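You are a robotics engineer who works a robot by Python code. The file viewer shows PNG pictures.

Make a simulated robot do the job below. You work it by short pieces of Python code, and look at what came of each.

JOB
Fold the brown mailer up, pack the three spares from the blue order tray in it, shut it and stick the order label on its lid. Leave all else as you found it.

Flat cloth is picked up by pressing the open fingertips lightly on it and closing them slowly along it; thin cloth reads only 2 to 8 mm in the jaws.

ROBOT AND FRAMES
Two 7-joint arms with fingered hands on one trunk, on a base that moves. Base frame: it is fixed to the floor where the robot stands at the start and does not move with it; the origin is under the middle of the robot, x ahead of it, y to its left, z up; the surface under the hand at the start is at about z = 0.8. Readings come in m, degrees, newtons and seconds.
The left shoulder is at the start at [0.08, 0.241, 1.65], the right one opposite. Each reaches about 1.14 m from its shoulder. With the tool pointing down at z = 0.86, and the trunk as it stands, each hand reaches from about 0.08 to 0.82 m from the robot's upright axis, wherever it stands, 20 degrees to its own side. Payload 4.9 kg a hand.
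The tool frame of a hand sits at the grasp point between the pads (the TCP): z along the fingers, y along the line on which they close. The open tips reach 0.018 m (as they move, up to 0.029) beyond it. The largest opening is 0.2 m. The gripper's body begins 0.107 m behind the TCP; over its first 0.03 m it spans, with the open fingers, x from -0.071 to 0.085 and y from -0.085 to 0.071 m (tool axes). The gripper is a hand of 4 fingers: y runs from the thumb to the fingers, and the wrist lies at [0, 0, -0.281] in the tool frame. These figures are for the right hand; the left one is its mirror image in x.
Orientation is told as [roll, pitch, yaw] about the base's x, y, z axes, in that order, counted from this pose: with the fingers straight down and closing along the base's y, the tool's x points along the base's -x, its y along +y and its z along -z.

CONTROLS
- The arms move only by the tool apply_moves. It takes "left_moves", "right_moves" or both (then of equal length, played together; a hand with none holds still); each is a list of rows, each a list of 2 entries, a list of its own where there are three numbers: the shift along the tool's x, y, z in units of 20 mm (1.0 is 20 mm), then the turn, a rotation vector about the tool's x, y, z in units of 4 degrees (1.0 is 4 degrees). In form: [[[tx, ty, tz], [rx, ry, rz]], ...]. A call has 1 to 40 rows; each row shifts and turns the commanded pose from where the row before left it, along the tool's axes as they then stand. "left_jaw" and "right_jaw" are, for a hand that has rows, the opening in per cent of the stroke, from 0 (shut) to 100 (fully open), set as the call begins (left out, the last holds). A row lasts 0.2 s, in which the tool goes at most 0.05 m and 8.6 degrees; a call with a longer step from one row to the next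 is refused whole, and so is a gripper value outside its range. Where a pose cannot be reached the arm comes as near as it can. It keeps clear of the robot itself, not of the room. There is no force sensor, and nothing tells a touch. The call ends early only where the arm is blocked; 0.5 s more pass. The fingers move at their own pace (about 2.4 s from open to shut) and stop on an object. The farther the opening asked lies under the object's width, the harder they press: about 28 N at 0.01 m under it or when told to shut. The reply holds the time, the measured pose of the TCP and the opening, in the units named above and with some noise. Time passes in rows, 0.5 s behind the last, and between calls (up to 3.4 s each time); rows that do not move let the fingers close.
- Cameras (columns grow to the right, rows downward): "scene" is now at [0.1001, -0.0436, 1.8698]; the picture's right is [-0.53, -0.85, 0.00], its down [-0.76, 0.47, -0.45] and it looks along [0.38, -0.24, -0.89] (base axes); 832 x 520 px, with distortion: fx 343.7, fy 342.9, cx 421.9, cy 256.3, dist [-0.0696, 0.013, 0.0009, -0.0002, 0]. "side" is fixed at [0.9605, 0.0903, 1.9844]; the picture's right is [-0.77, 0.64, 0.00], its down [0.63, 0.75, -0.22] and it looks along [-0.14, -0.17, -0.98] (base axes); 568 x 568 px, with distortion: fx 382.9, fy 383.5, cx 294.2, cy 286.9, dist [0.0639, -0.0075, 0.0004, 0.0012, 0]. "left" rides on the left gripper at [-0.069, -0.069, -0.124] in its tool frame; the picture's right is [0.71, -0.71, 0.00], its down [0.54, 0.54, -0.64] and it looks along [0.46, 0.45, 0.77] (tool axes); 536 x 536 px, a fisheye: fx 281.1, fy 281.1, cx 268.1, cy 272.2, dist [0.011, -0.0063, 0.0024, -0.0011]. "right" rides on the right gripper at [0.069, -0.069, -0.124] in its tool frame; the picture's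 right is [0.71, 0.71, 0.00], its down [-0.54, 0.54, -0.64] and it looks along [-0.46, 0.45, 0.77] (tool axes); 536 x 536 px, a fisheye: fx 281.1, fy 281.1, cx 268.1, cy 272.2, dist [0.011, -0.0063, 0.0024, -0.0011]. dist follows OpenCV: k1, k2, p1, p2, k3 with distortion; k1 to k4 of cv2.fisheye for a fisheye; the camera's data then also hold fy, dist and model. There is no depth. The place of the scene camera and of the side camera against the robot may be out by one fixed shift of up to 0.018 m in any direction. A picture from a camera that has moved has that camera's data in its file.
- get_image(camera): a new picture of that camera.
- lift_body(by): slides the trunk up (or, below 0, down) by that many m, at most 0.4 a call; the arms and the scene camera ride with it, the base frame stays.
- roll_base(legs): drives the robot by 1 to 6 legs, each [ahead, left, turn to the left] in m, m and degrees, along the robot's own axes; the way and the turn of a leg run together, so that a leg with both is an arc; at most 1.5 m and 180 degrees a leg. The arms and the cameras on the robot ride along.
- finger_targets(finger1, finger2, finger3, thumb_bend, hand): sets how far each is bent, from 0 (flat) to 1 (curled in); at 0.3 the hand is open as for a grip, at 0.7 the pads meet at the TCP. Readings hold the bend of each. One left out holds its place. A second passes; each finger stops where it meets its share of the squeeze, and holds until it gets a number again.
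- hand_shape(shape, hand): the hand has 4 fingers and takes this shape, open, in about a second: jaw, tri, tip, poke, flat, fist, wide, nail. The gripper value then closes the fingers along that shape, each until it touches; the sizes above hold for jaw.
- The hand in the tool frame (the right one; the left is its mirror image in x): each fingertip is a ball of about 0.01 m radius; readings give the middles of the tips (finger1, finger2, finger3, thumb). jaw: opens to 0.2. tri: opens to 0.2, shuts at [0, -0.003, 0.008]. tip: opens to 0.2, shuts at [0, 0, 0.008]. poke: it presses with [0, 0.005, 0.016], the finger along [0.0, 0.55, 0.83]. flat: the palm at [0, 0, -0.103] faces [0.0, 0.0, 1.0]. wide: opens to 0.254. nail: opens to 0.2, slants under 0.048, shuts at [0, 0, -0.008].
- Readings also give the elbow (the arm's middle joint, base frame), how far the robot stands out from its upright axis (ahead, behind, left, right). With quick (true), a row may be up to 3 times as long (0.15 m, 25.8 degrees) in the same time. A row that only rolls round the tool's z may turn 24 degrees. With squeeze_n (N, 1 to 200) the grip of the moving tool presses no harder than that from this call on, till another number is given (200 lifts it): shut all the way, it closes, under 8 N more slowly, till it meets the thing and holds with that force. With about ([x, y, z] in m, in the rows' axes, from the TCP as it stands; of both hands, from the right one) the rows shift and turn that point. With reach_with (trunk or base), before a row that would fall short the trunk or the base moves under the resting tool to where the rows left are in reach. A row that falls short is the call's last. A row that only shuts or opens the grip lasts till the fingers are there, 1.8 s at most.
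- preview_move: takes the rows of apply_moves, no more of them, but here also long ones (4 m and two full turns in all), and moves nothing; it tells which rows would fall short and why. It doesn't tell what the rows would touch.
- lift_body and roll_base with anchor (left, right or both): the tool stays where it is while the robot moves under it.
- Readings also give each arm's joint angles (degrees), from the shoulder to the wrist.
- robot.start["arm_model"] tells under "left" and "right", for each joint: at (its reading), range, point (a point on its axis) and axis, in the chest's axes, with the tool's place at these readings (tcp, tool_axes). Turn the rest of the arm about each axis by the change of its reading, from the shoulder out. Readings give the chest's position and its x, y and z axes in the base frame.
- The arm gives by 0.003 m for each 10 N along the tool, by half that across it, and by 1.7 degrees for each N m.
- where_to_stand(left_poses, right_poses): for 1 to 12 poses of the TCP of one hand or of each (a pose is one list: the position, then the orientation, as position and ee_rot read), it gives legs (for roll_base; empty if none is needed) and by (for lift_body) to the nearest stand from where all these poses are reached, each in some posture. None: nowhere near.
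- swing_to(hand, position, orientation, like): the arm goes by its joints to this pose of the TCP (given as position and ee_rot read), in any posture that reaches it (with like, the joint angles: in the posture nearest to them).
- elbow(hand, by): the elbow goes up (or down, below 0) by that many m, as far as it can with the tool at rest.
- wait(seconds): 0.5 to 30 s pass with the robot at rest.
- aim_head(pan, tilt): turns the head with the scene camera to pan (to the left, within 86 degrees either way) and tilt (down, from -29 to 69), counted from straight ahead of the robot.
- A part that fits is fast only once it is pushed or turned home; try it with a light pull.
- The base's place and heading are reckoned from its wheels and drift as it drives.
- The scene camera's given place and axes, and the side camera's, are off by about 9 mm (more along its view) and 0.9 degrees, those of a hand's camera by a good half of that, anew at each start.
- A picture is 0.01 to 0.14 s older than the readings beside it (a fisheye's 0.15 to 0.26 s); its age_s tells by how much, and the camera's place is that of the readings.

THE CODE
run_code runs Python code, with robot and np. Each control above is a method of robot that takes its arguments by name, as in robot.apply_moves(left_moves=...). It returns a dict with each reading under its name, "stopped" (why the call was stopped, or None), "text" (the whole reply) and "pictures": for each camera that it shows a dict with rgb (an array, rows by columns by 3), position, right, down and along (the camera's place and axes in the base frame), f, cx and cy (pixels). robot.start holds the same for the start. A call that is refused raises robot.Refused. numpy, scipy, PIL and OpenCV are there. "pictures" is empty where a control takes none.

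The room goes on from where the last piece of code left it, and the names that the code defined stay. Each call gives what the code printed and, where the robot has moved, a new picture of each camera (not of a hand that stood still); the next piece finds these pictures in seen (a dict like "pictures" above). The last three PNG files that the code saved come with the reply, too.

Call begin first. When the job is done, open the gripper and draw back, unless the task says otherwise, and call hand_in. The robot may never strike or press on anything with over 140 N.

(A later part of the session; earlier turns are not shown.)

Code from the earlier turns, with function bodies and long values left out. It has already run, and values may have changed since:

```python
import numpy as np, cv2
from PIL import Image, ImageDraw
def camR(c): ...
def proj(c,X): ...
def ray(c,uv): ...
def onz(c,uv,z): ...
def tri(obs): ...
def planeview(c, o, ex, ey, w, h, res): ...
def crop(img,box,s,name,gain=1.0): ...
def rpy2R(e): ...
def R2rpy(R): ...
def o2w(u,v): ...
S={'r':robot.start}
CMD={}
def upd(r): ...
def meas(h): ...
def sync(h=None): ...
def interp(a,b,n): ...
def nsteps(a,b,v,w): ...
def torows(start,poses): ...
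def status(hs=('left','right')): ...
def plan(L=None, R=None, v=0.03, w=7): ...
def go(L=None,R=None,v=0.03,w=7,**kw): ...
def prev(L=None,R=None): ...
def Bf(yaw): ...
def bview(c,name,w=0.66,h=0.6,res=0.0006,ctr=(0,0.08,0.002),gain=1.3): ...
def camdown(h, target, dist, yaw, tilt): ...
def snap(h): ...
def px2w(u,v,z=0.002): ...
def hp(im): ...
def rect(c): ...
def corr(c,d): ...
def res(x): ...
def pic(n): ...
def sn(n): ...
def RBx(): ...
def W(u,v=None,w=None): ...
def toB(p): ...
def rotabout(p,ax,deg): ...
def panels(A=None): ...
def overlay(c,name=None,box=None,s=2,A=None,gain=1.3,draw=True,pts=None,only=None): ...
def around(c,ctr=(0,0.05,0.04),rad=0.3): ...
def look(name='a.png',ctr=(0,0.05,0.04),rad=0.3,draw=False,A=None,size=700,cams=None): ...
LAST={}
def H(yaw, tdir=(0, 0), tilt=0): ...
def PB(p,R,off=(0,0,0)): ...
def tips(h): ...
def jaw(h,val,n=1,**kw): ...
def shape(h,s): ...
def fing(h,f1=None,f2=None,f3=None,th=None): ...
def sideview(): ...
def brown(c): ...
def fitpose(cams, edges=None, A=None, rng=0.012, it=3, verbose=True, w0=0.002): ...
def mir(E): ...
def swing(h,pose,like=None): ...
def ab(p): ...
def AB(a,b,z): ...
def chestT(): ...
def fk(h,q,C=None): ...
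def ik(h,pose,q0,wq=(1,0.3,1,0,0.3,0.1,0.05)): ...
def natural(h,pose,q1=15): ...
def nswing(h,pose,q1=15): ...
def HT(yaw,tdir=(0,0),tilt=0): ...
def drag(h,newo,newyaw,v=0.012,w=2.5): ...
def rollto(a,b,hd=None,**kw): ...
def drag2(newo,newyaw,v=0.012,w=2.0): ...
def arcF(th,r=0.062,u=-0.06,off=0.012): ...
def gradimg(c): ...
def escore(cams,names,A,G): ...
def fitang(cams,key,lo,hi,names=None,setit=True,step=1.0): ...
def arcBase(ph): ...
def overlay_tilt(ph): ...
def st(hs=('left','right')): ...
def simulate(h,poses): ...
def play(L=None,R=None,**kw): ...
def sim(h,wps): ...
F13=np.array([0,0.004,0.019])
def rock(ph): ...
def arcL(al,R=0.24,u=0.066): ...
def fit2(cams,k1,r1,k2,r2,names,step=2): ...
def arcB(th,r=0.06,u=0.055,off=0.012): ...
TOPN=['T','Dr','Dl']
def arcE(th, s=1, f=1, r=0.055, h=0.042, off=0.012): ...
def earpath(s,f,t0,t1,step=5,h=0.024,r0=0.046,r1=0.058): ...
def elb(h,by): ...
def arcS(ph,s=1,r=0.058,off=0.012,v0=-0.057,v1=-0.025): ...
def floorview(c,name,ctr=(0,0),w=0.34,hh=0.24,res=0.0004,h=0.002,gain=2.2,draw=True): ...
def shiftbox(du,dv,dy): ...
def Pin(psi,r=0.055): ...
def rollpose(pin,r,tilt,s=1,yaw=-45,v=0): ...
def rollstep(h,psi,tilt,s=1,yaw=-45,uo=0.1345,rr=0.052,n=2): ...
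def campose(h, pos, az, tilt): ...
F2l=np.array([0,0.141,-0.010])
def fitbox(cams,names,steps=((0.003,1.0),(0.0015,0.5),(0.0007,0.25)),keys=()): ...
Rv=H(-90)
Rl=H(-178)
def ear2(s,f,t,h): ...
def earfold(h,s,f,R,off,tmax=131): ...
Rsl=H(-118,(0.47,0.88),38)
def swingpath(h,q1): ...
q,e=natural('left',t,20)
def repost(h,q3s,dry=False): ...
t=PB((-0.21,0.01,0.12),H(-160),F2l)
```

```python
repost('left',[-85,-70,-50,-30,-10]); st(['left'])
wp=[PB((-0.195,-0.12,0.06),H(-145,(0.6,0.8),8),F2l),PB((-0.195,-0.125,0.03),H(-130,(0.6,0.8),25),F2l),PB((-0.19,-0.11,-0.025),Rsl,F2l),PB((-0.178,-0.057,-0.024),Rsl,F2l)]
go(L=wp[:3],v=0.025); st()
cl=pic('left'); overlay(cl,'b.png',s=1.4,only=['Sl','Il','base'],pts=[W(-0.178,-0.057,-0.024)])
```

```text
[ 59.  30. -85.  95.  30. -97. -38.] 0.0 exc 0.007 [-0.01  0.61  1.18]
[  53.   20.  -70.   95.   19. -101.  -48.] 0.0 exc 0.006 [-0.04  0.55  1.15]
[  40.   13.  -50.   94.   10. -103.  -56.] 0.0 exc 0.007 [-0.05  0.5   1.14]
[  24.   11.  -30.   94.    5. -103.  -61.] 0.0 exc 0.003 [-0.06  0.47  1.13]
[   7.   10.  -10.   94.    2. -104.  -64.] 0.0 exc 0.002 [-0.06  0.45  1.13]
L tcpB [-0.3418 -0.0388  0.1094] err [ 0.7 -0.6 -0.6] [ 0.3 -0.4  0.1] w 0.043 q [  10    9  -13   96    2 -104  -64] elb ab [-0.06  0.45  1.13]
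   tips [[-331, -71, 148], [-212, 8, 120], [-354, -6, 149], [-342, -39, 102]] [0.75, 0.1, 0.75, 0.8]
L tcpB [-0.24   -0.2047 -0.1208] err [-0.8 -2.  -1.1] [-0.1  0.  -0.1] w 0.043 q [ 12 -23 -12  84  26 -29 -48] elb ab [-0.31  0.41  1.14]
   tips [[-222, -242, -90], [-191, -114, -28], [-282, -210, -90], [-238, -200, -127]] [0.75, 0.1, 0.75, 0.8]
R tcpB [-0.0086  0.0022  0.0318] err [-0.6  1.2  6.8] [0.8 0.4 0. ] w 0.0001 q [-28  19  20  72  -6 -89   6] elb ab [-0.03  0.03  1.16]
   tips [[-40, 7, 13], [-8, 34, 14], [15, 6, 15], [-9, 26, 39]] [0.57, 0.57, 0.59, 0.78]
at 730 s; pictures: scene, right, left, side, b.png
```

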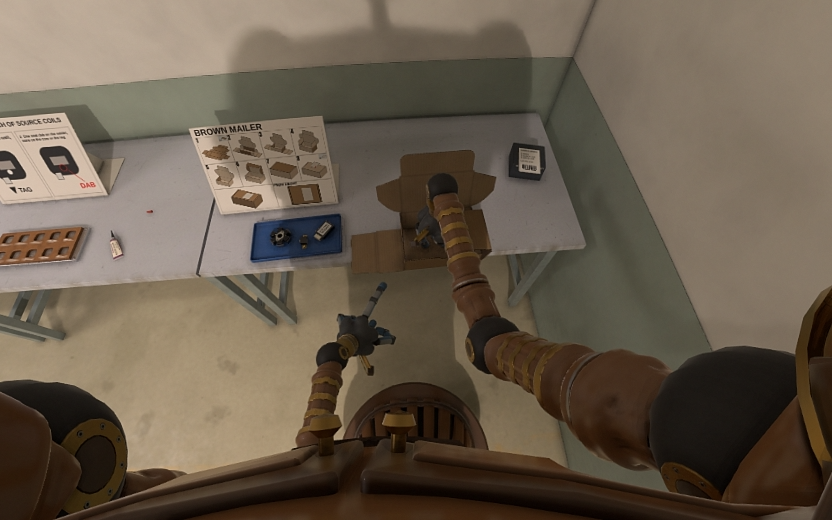

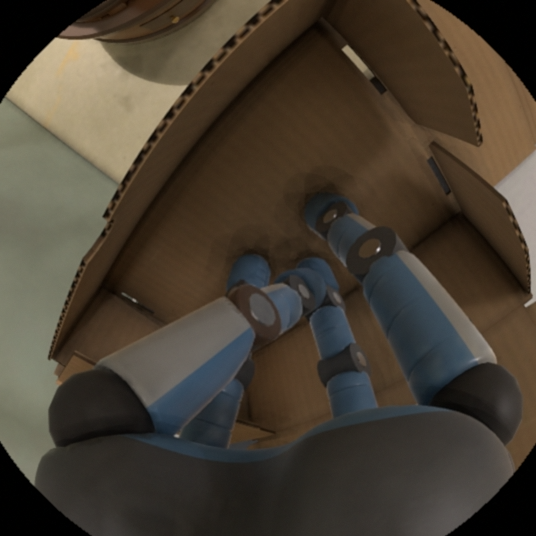

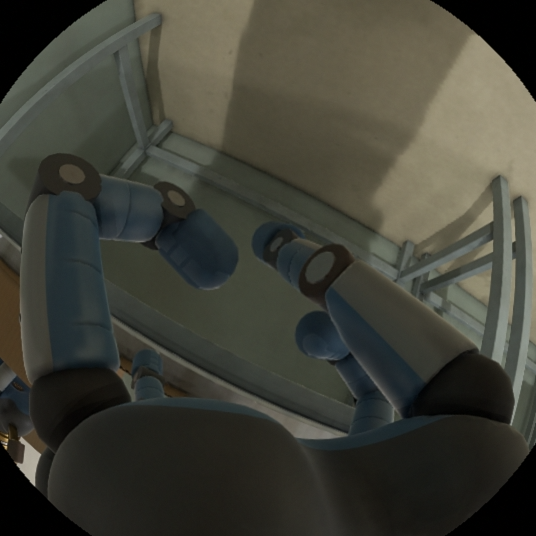

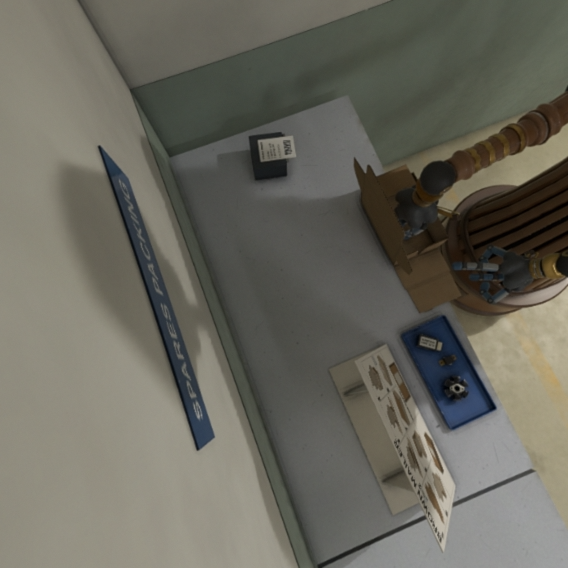

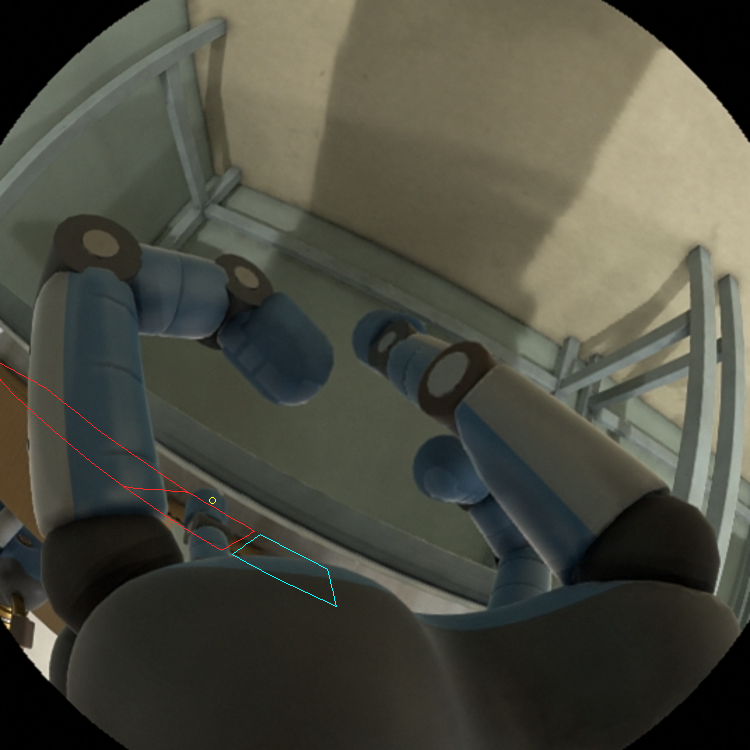

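```python
go(L=wp[3],v=0.012)
play(L=[PB(arcS(p,-1),Rsl,F2l) for p in range(-8,50,4)]); st()
cs=[pic('scene'),pic('side')]; fitang(cs,'Sl',25,70,['Sl','Il'])
play(L=[PB(arcS(p,-1),Rsl,F2l) for p in list(range(52,90,4))+[91,94]]); st()
cr=pic('right'); look('a.png',ctr=(-0.08,0.0,0.05),rad=0.25); fitang([LAST['side'],cr],'Sl',70,100,['Sl','Il'])
overlay(cr,'b.png',s=1.4,gain=2,only=['Sl','eFl','eBl','base'])
```

```text
L tcpB [-0.2177 -0.1335 -0.0595] err [-0.3 -0.2 -0.9] [-0.2 -0.  -0.1] w 0.043 q [ 16 -19 -18  90  17 -38 -36] elb ab [-0.28  0.41  1.13]
   tips [[-200, -170, -29], [-170, -39, 34], [-260, -139, -29], [-215, -129, -65]] [0.75, 0.0, 0.75, 0.8]
R tcpB [-0.0087  0.0025  0.0318] err [-0.7  1.5  6.8] [0.8 0.4 0. ] w 0.1955 q [-28  18  20  72  -6 -89   6] elb ab [-0.02  0.02  1.15]
   tips [[-42, 8, 13], [-8, 38, 12], [15, 6, 15], [-9, 27, 38]] [0.57, 0.55, 0.59, 0.76]
Sl [(44.0, 217.8), (64.0, 85.0), (70.0, 79.6)] med 79.8
L tcpB [-0.1801 -0.1165 -0.0335] err [-2.5  1.2  1.5] [-0.2 -0.5  0.6] w 0.043 q [ 17 -18 -24  92  10 -40 -26] elb ab [-0.27  0.4   1.13]
   tips [[-162, -153, -3], [-131, -25, 60], [-223, -122, -3], [-178, -112, -39]] [0.75, 0.06, 0.75, 0.8]
R tcpB [-0.0088  0.0024  0.0317] err [-0.8  1.4  6.7] [0.8 0.5 0. ] w 0.1955 q [-28  19  20  72  -6 -89   6] elb ab [-0.02  0.03  1.16]
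   tips [[-42, 8, 13], [-8, 39, 12], [15, 6, 15], [-9, 26, 40]] [0.57, 0.54, 0.59, 0.75]
Sl [(91.0, 161.1), (100.0, 128.5), (82.0, 97.7)] med 93.4
at 738 s; pictures: scene, right, left, side, a.png, b.png
```

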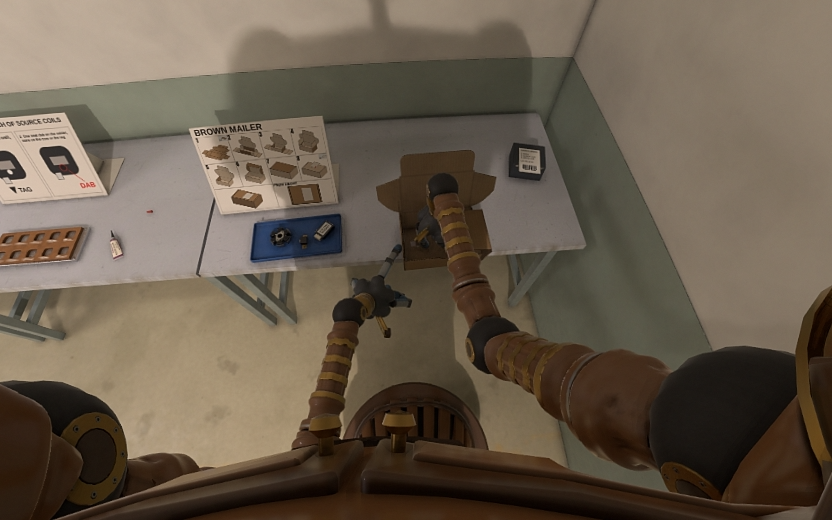

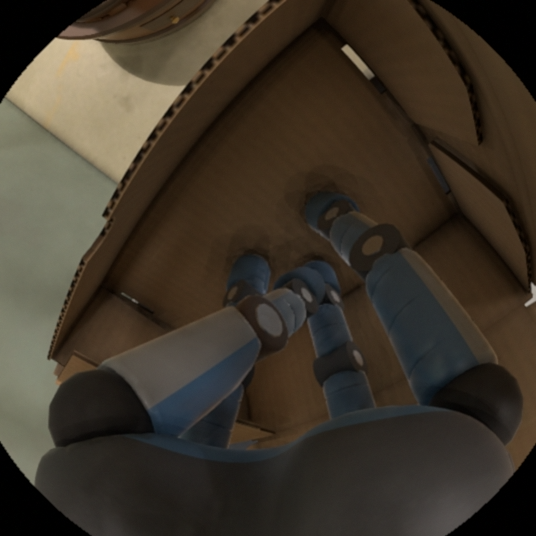

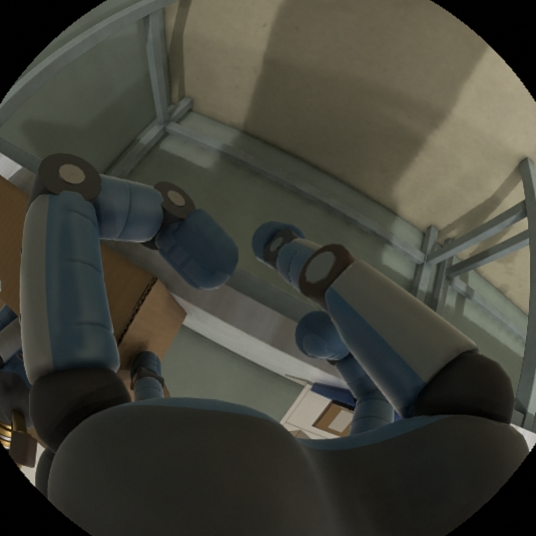

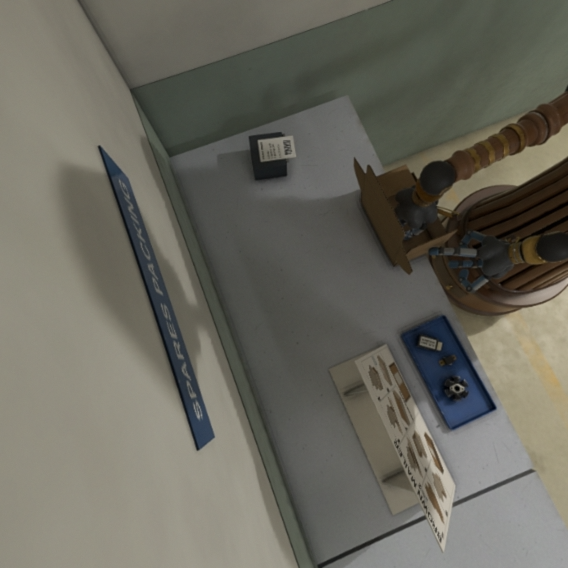

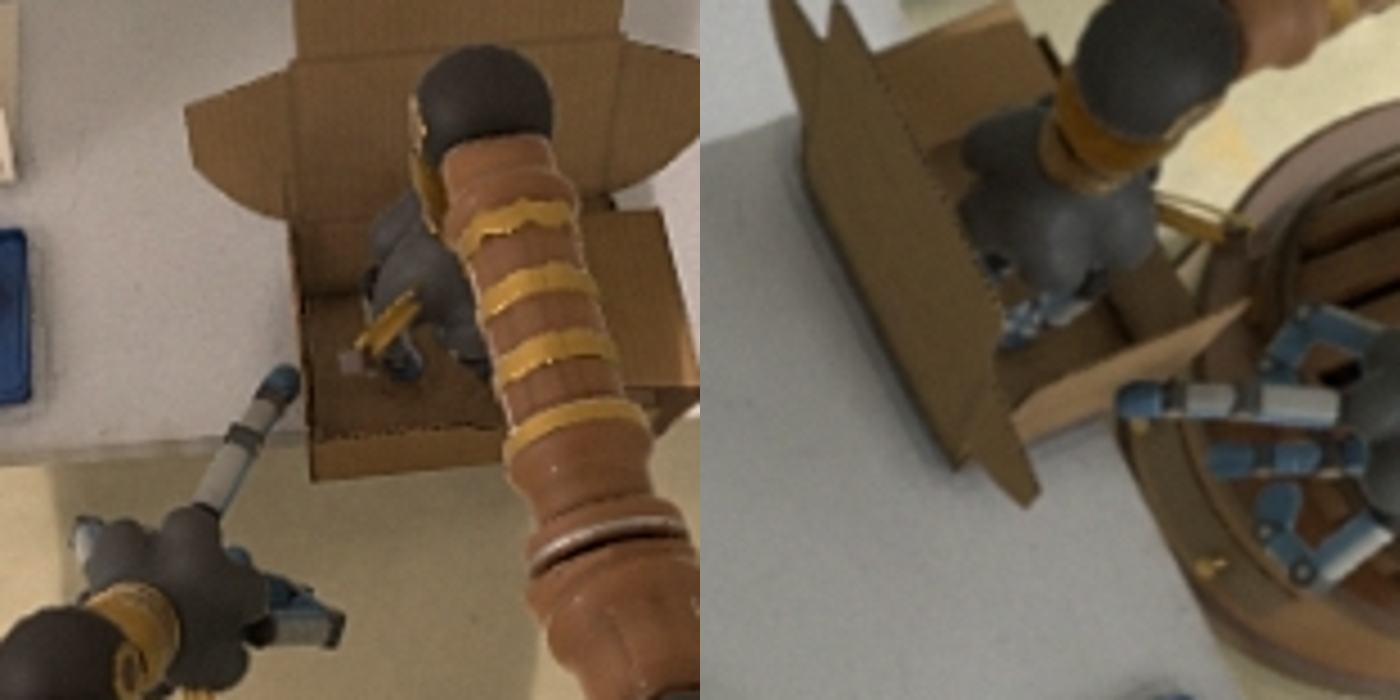

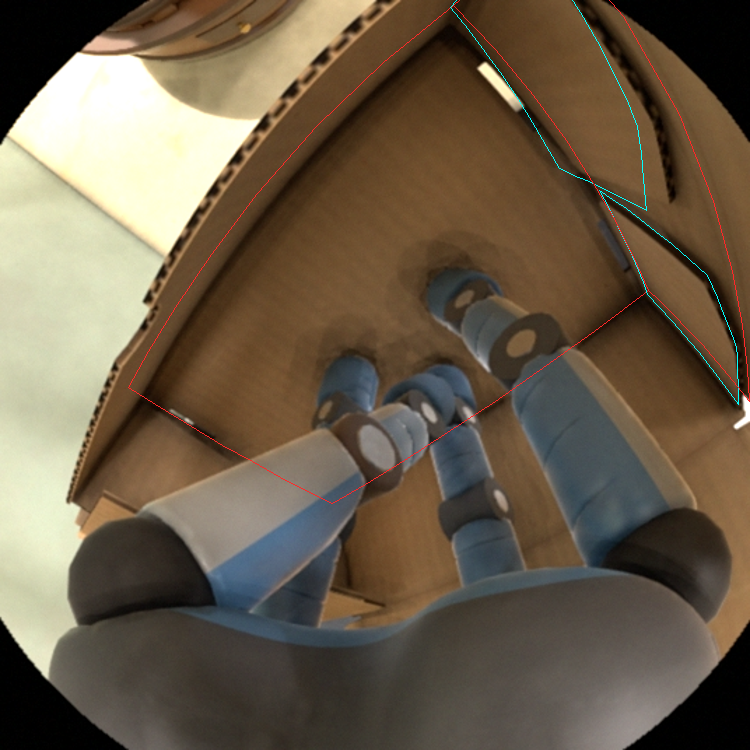

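```python
play(L=[PB(arcS(p,-1),Rsl,F2l) for p in (88,80,72,64,56,50,45)])
p=arcS(45,-1)
go(L=[PB(p+[-0.01,-0.08,0],Rsl,F2l),PB((-0.25,-0.13,0.09),H(-140,(0.6,0.8),15),F2l),PB((-0.265,-0.08,0.19),H(-170),F2l)],v=0.03)
cs=[pic('scene'),pic('side')]; fitang(cs,'Sl',40,70,['Sl','Il'])
go(L=[PB((-0.245,0.08,0.19),Rl,F2l),PB((-0.205,0.135,0.19),Rl,F2l),PB((-0.115,0.135,0.17),Rl,F2l)],v=0.025); st()
for vv in (0.10,0.086):
    go(L=[PB((-0.115,vv,0.17),Rl,F2l)],v=0.006); fitang([pic('scene')],'B',76,100,TOPN,step=0.5)
go(L=[PB((-0.115,0.12,0.17),Rl,F2l)],v=0.006); fitang([pic('scene')],'B',76,100,TOPN,step=0.5)
look('a.png',ctr=(0.0,0.0,0.08),rad=0.3,draw=True); overlay(pic('right'),'b.png',s=1.4,gain=2,only=['B','eFl','eBl','base'])
```

```text
Sl [(54.0, 244.3), (67.0, 126.9)] med 116.6
L tcpB [-0.2558  0.1305  0.16  ] err [ 0.1  0.4 -0. ] [-0.2 -0.3 -0.1] w 0.043 q [ -9  34   2  65  -1 -99 -79] elb ab [0.1  0.39 1.22]
   tips [[-255, 97, 199], [-115, 136, 170], [-258, 165, 199], [-256, 131, 152]] [0.75, 0.0, 0.75, 0.8]
R tcpB [-0.0085  0.0037  0.0316] err [-0.5  2.7  6.6] [1.5 0.  0.1] w 0.0 q [-28  18  20  73  -6 -89   6] elb ab [-0.03  0.02  1.15]
   tips [[-32, 9, 15], [-7, 37, 14], [15, 8, 15], [-8, 29, 40]] [0.59, 0.57, 0.59, 0.77]
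B [(86.5, 176.6)] med 46.5
B [(90.5, 173.9), (100.0, 38.6)] med 38.6
B [(87.5, 184.4)] med 46.3
at 753 s; pictures: scene, right, left, side, a.png, b.png
```

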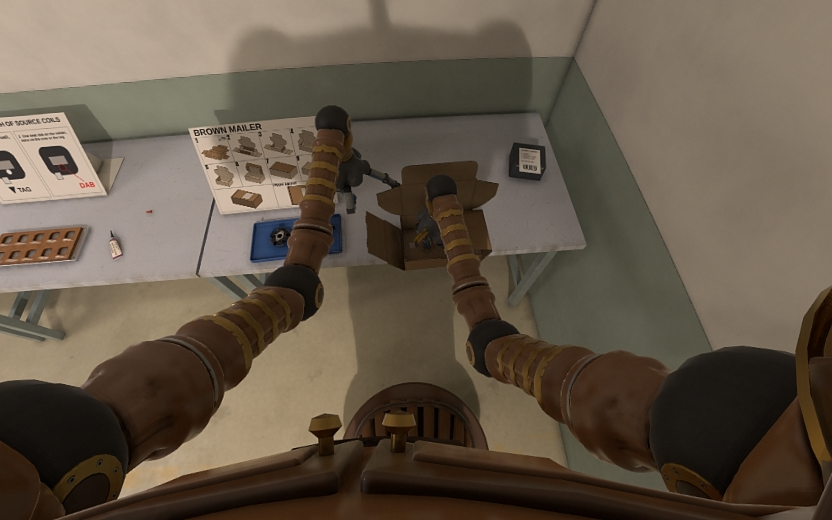

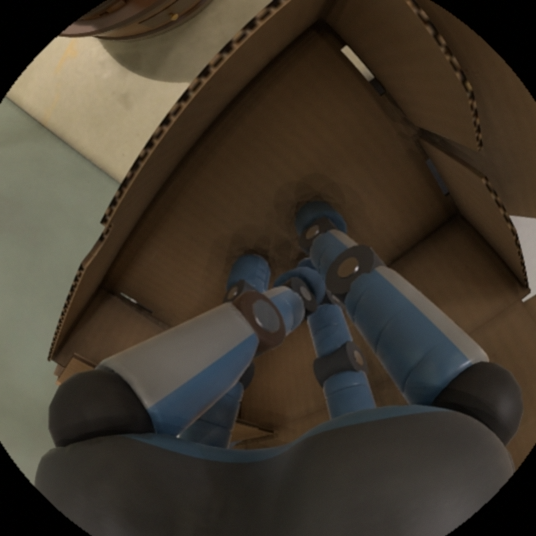

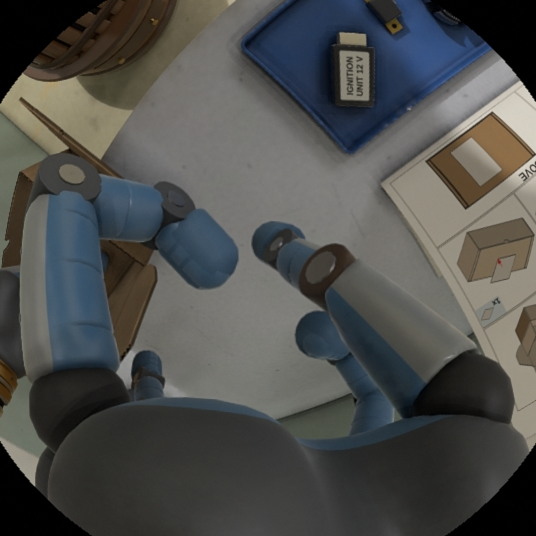

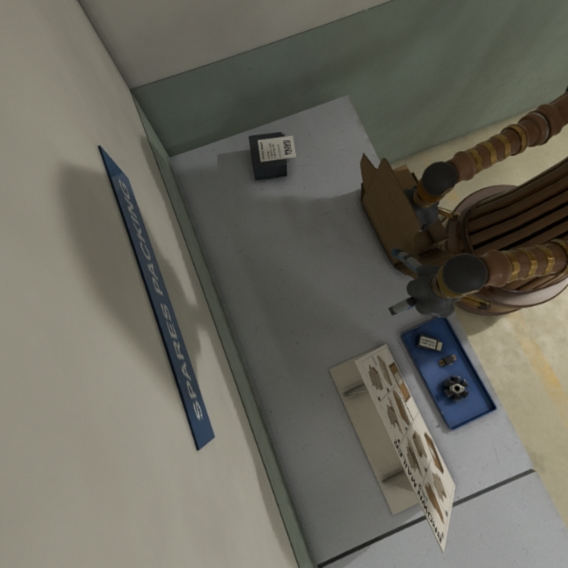

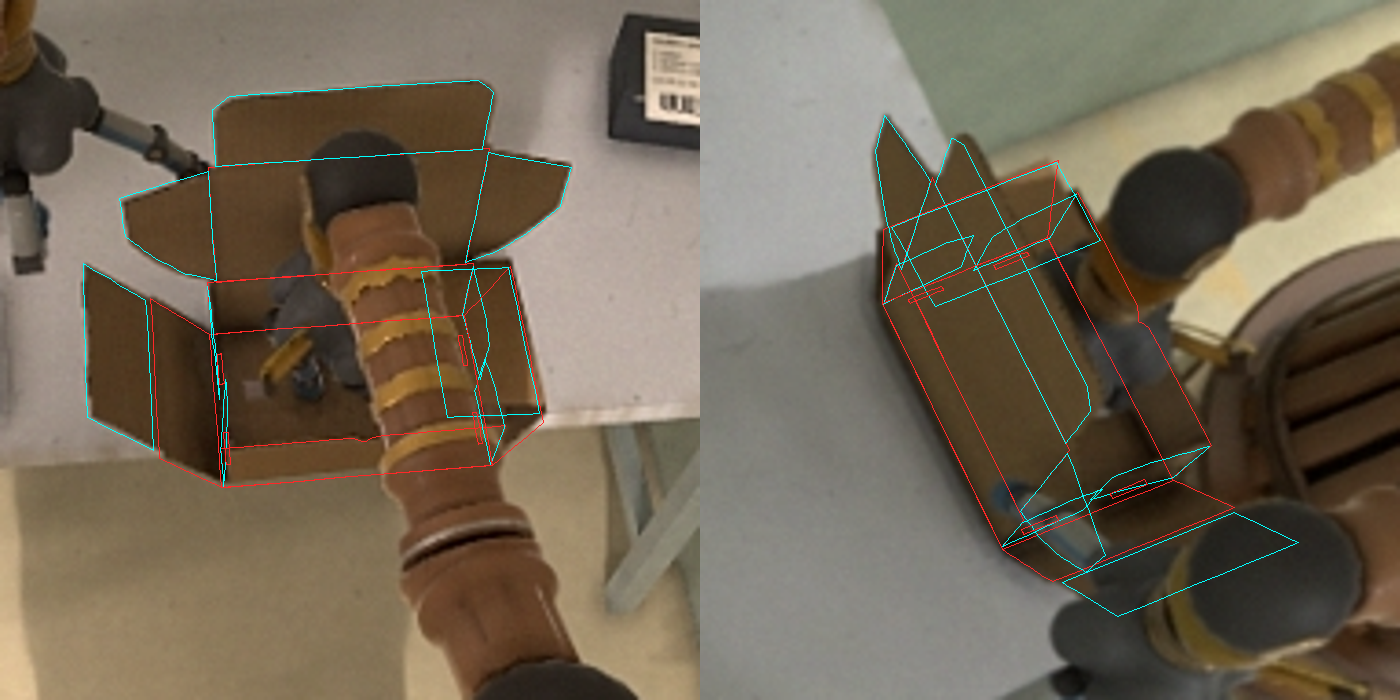

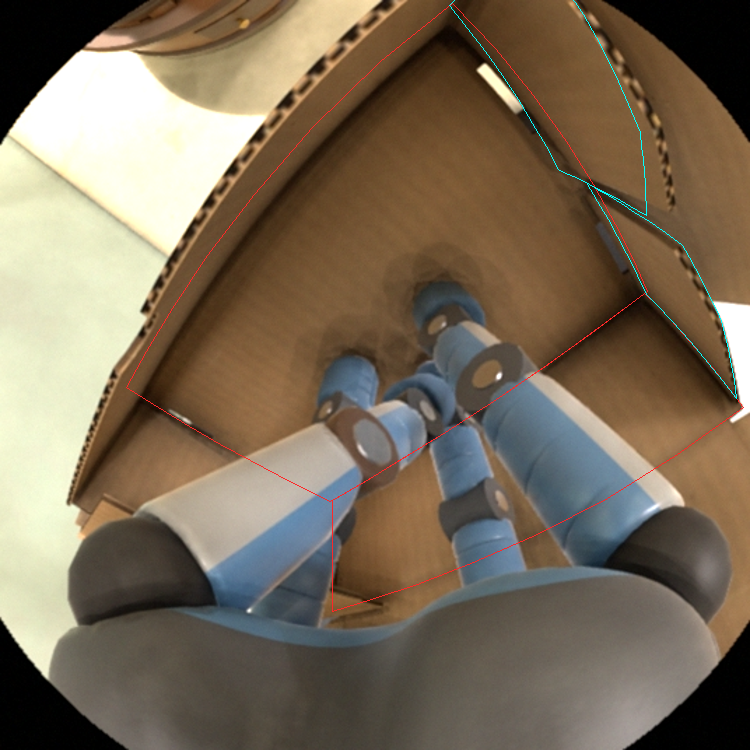

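```python
go(L=[PB((-0.21,0.125,0.20),Rl,F2l),PB((-0.215,0.0,0.21),Rl,F2l)],v=0.025)
go(R=[PB((-0.008,0.003,0.02),Rv,F13),PB((-0.008,-0.008,0.04),Rv,F13),PB((-0.005,-0.015,0.13),Rv,F13),PB((0.17,-0.025,0.15),H(-45),F13)],v=0.02)
shape('right','jaw'); jaw('right',45,3); shape('left','flat')
repost('left',[-20,-40])
go(L=[PB((-0.22,-0.03,0.19),H(-140),F13),PB((-0.05,-0.02,0.17),Rv,F13),PB((-0.045,-0.005,0.04),Rv,F13)],v=0.025); st()
cl=pic('left'); cr=pic('right'); floorview(cl,'b.png',gain=2.5)
look('a.png',ctr=(0.0,0.0,0.08),rad=0.3,draw=True); fitang([LAST['scene']],'B',76,100,TOPN,step=0.5)
```

```text
[  21.   17.  -25.   99.    8. -113.  -79.] 3.51 exc 0.004 [-0.01  0.48  1.15]
Traceback (most recent call last):
  File "code120", line 4, in <module>
    repost('left',[-20,-40])
    ~~~~~~^^^^^^^^^^^^^^^^^^
  File "code116", line 8, in repost
    assert e<1 and ex<0.04; swing(h,pose,like=qn); qn=np.array(S['r'][h+'_joint angles'],float)
           ^^^^^^^^^^^^^^^
AssertionError
at 764 s; pictures: scene, right, left, side
```

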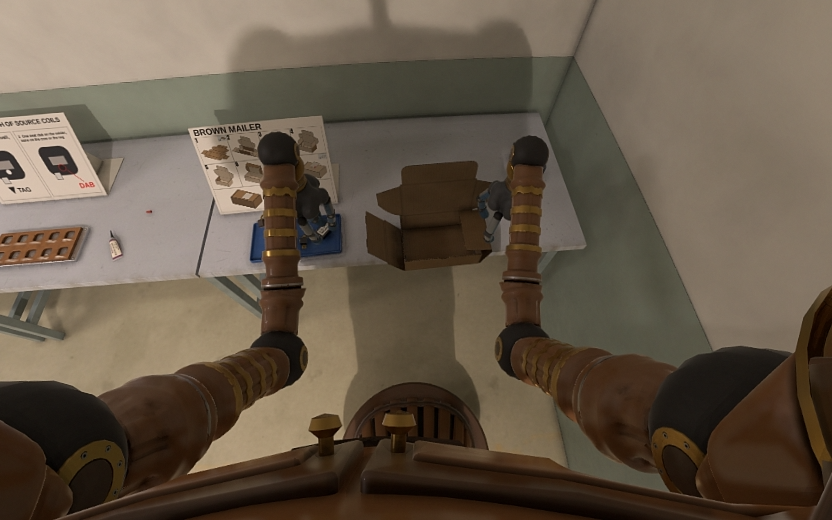

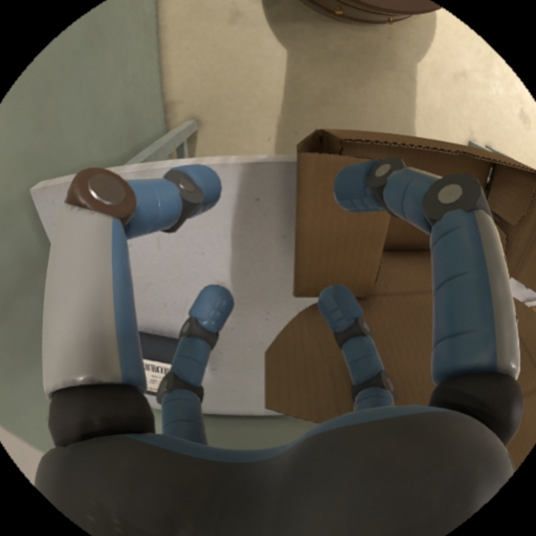

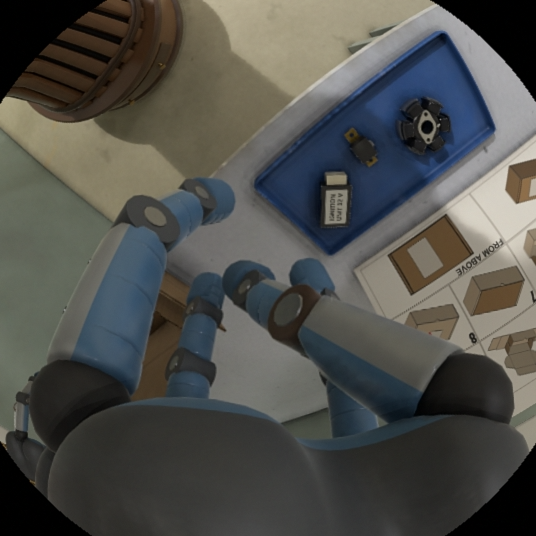

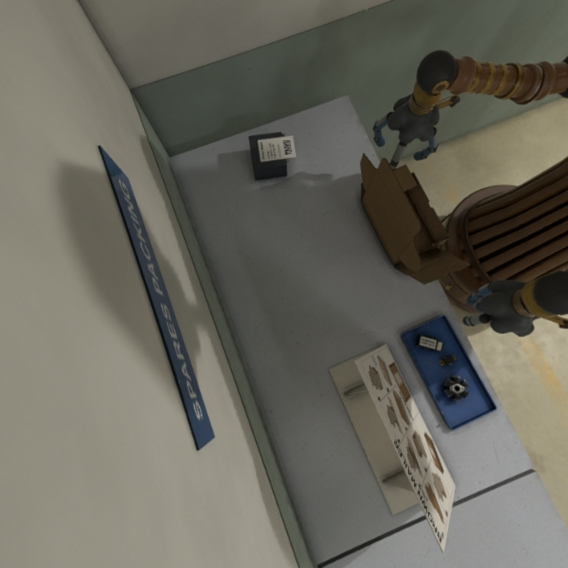

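```python
go(L=[PB((-0.35,-0.01,0.13),H(-150),F13)],v=0.025); sync('left')
repost('left',[-20,-40,-55])
go(L=[PB((-0.30,-0.03,0.175),H(-125),F13),PB((-0.19,-0.03,0.175),H(-105),F13),PB((-0.05,-0.02,0.16),Rv,F13),PB((-0.045,-0.007,0.04),Rv,F13)],v=0.025); st()
cl=pic('left'); cr=pic('right'); floorview(cl,'b.png',gain=2.5)
look('a.png',ctr=(0.0,0.0,0.08),rad=0.3,draw=True); fitang([LAST['scene']],'B',76,100,TOPN,step=0.5)
```

```text
[  16.   14.  -20.   94.    5. -108.  -53.] 0.0 exc 0.003 [-0.03  0.47  1.14]
[  32.   17.  -40.   94.   11. -107.  -47.] 0.0 exc 0.005 [-0.02  0.5   1.15]
[  43.   21.  -55.   94.   17. -106.  -42.] 0.0 exc 0.004 [-0.02  0.54  1.16]
L tcpB [-0.0445 -0.0096  0.0606] err [0.5 1.4 1.6] [-0.2 -0.   0.1] w 0.1954 q [ -4  29 -42  66  19 -89  44] elb ab [0.07 0.39 1.19]
   tips [[-13, -5, 42], [-45, 27, 40], [-76, -6, 42], [-45, 18, 71]] [0.57, 0.55, 0.57, 0.77]
R tcpB [ 0.1733 -0.0288  0.1694] err [ 0.5 -0.9  0.4] [ 0.2  0.1 -0.3] w 0.0891 q [  -9   15   17   96   -4 -110  -56] elb ab [-0.04 -0.03  1.14]
   tips [[135, -67, 161], [134, 10, 161], [212, 9, 161], [212, -68, 162]] [0.52, 0.52, 0.52, 0.52]
B [(87.5, 132.7)] med 34.3
at 775 s; pictures: scene, left, side, b.png, a.png
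```

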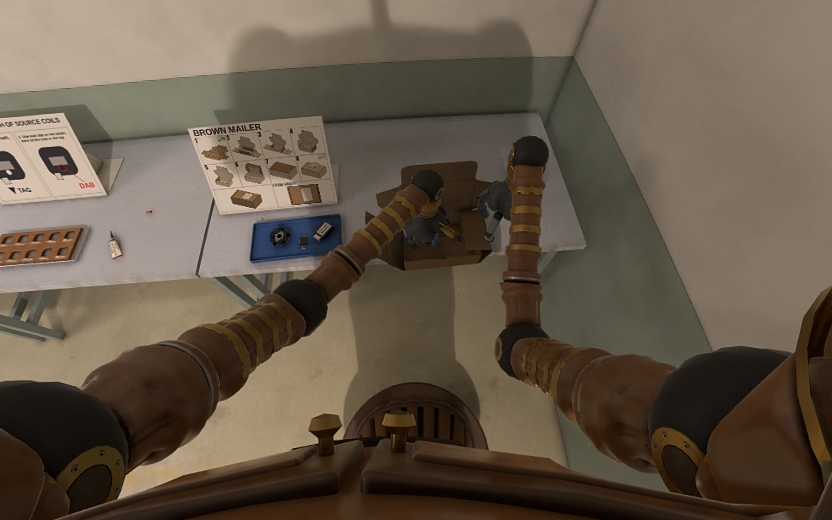

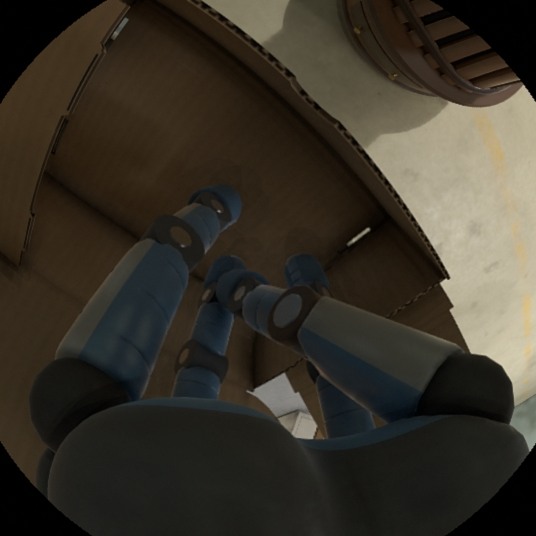

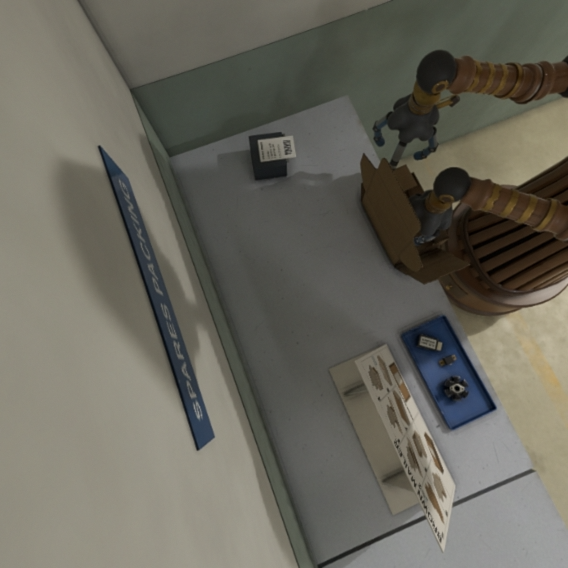

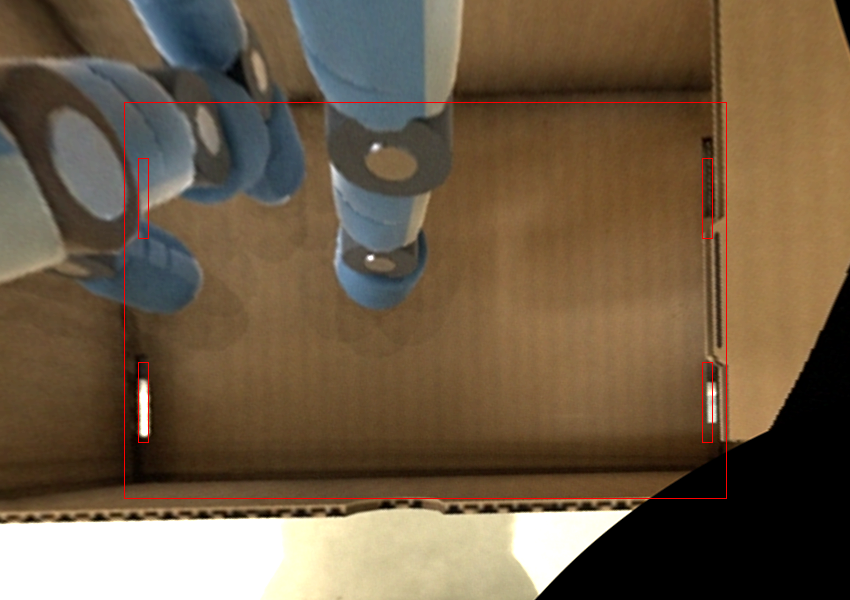

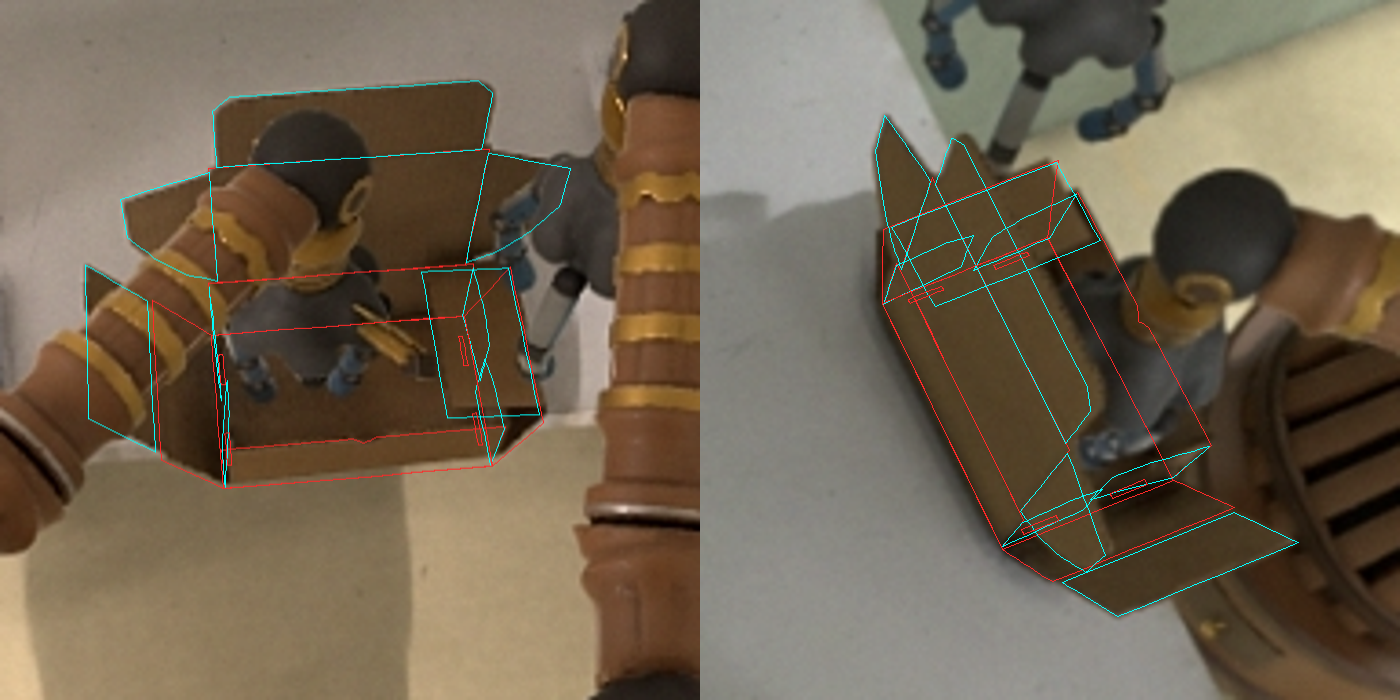

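```python
shiftbox(0.0007,0.005,1.5); Rv=H(-90); sync('left')
go(L=[PB((-0.047,0.0,0.025),Rv,F13)],v=0.01); go(L=[PB((-0.047,0.0,0.006),Rv,F13)],v=0.005)
V0=-0.007
go(R=[rollpose((0.115,0.135),0.055,26,v=-0.012),rollpose((0.10,0.104),0.055,26,v=V0)],v=0.015)
go(R=[rollpose((0.08,0.100),0.055,26,v=V0),rollpose((0.0655,0.092),0.055,26,v=V0),rollpose(Pin(108,0.051),0.055,26,v=V0)],v=0.006)
def rollstep(h,psi,tilt,s=1,yaw=-45,uo=0.1335,rr=0.052,n=2):
    pin=Pin(psi,rr); r=(uo-pin[0])/np.cos(np.radians(tilt))/1.4142; j=float(np.clip((r-0.01)*1000,0,100))
    po=rollpose(pin,r,tilt,s,yaw,V0); ps=interp(CMD[h],po,n)
    if h=='right': play(R=ps,right_jaw=j,tol=0.03)
    else: play(L=ps,left_jaw=j,tol=0.03)
    e=RBx().T@(meas(h)[0]-CMD[h][0])*1000
    print(psi,'pin',np.round(pin*1000),'jaw',round(j,1),np.round(tips(h)*1000).astype(int).tolist(),S['r'][h+'_bend'],'err',np.round(e,1)); return e
for p,t in ((120,20),(130,15),(140,11)):
    e=rollstep('right',p,t,n=3)
    if e[2]>6: break
cr=pic('right'); overlay(cr,'c.png',box=(150,60,450,420),s=2.5,gain=2.5,draw=False)
look('a.png',ctr=(0.05,0.0,0.08),rad=0.25); fitang([LAST['scene']],'B',76,100,TOPN,step=0.5)
```

```text
{'o': array([ 0.39611174, -0.05522539,  0.8       ]), 'yaw': np.float64(-16.1521185528686)} [0.39391161 0.06919539 0.8       ]
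120 pin [66. 70.] jaw 40.8 [[70, -39, 72], [69, 27, 72], [133, 26, 50], [133, -41, 48]] [0.56, 0.56, 0.56, 0.53] err [-0.   0.4  1.6]
130 pin [69. 62.] jaw 36.9 [[76, -33, 64], [76, 21, 64], [131, 22, 49], [131, -36, 48]] [0.59, 0.6, 0.58, 0.56] err [0.7 0.8 1.8]
140 pin [74. 54.] jaw 32.6 [[78, -34, 54], [78, 19, 56], [132, 19, 45], [131, -34, 45]] [0.59, 0.6, 0.59, 0.57] err [0.2 0.  1. ]
B [(88.5, 147.5), (82.0, 40.3), (99.5, 25.7)] med 36.8
at 786 s; pictures: scene, right, left, side, c.png, a.png
```

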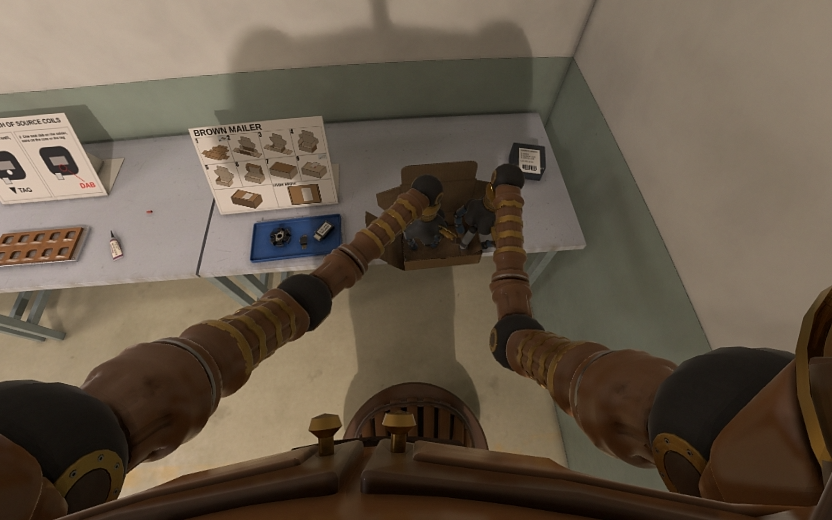

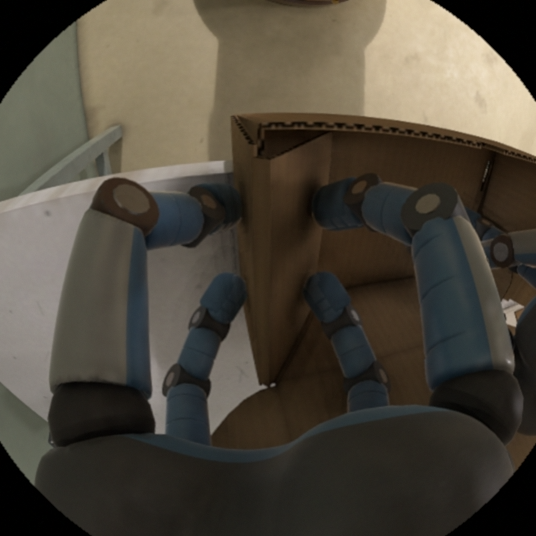

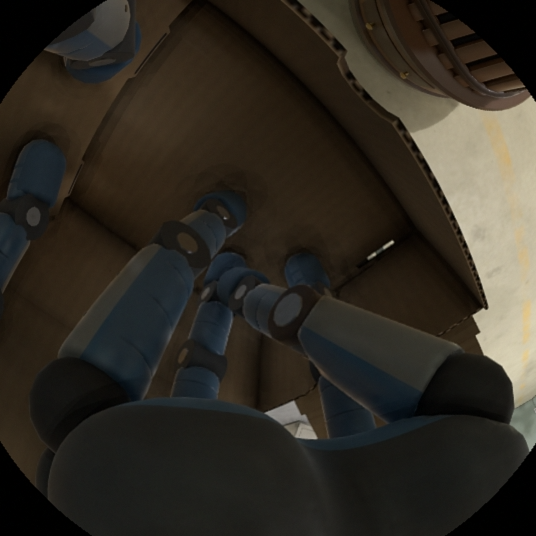

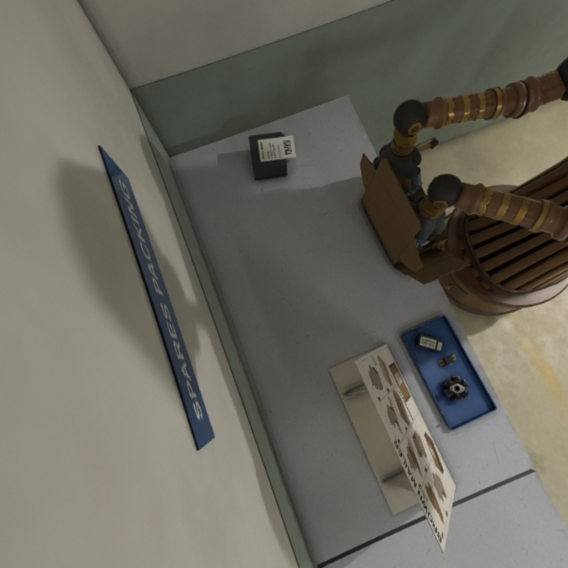

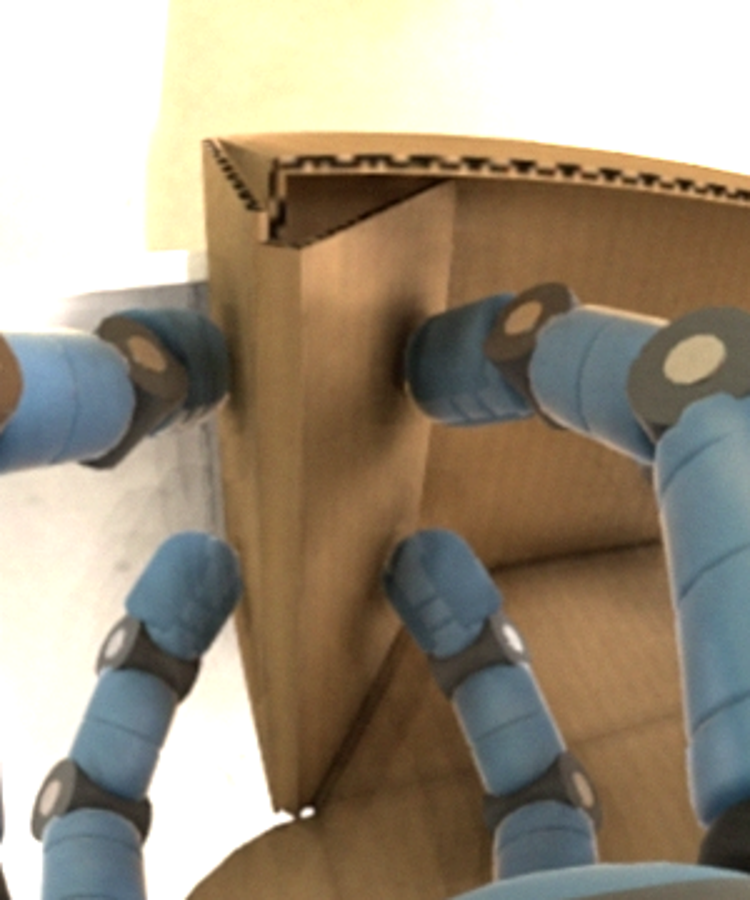

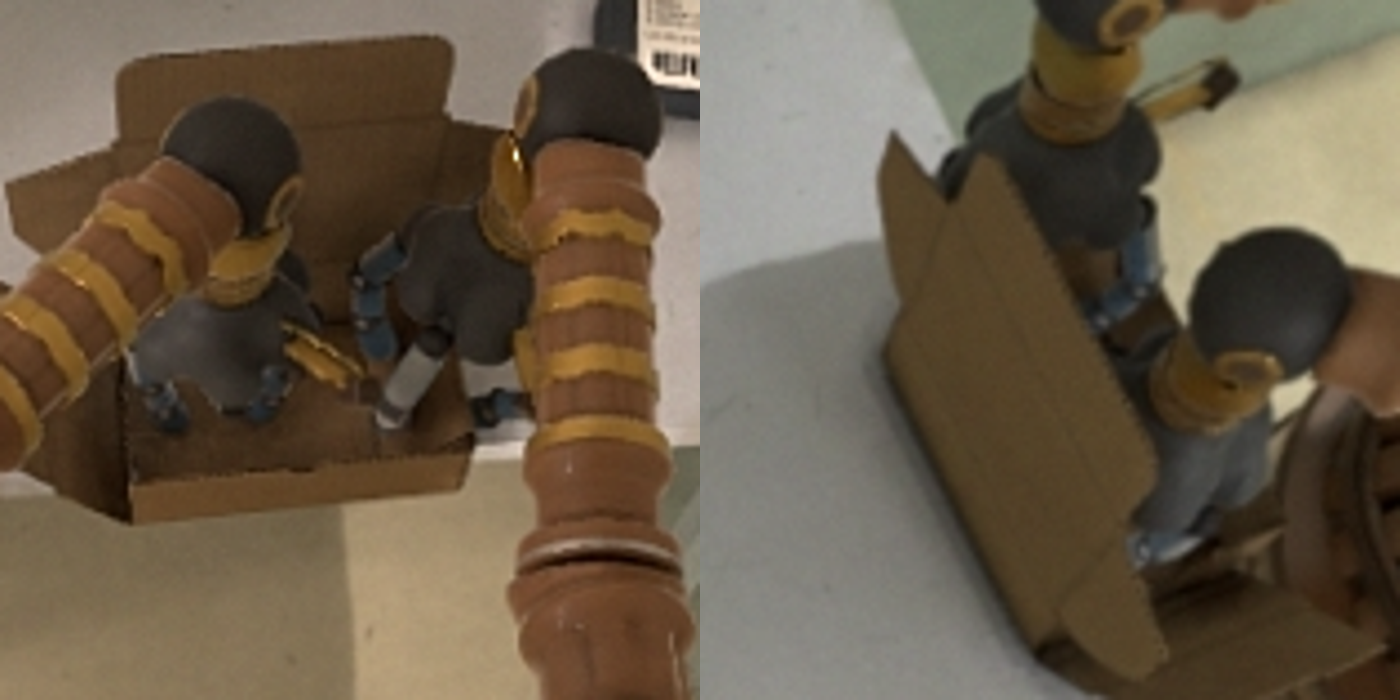

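```python
ims=[]
for p,t in ((150,7),(160,4),(170,1),(180,0.01)):
    e=rollstep('right',p,t,n=3,rr=0.055)
    ims.append(overlay(pic('right'),None,box=(200,90,360,400),s=2.4,gain=2.5,draw=False))
    if e[2]>6: break
Image.fromarray(np.hstack(ims)).save('c.png')
overlay(pic('left'),'b.png',box=(0,0,268,300),s=3,gain=3.5,only=['slotr1','slotr-1'])
```

```text
150 pin [79. 44.] jaw 28.8 [[86, -30, 48], [86, 13, 48], [129, 11, 44], [131, -30, 43]] [0.62, 0.62, 0.63, 0.6] err [ 1.7 -0.2  2.9]
160 pin [87. 38.] jaw 23.0 [[102, -18, 48], [101, 6, 47], [128, 4, 48], [129, -20, 44]] [0.7, 0.7, 0.7, 0.62] err [3.5 1.4 2.9]
170 pin [96. 34.] jaw 16.8 [[102, -16, 40], [103, 5, 41], [128, 3, 41], [126, -19, 40]] [0.7, 0.7, 0.7, 0.64] err [-0.   0.5  1.9]
180 pin [105.  31.] jaw 10.2 [[104, -15, 39], [104, 2, 41], [128, 1, 40], [126, -17, 39]] [0.7, 0.71, 0.72, 0.65] err [-2.4  0.9  2.3]
at 792 s; pictures: scene, right, side, c.png, b.png
```

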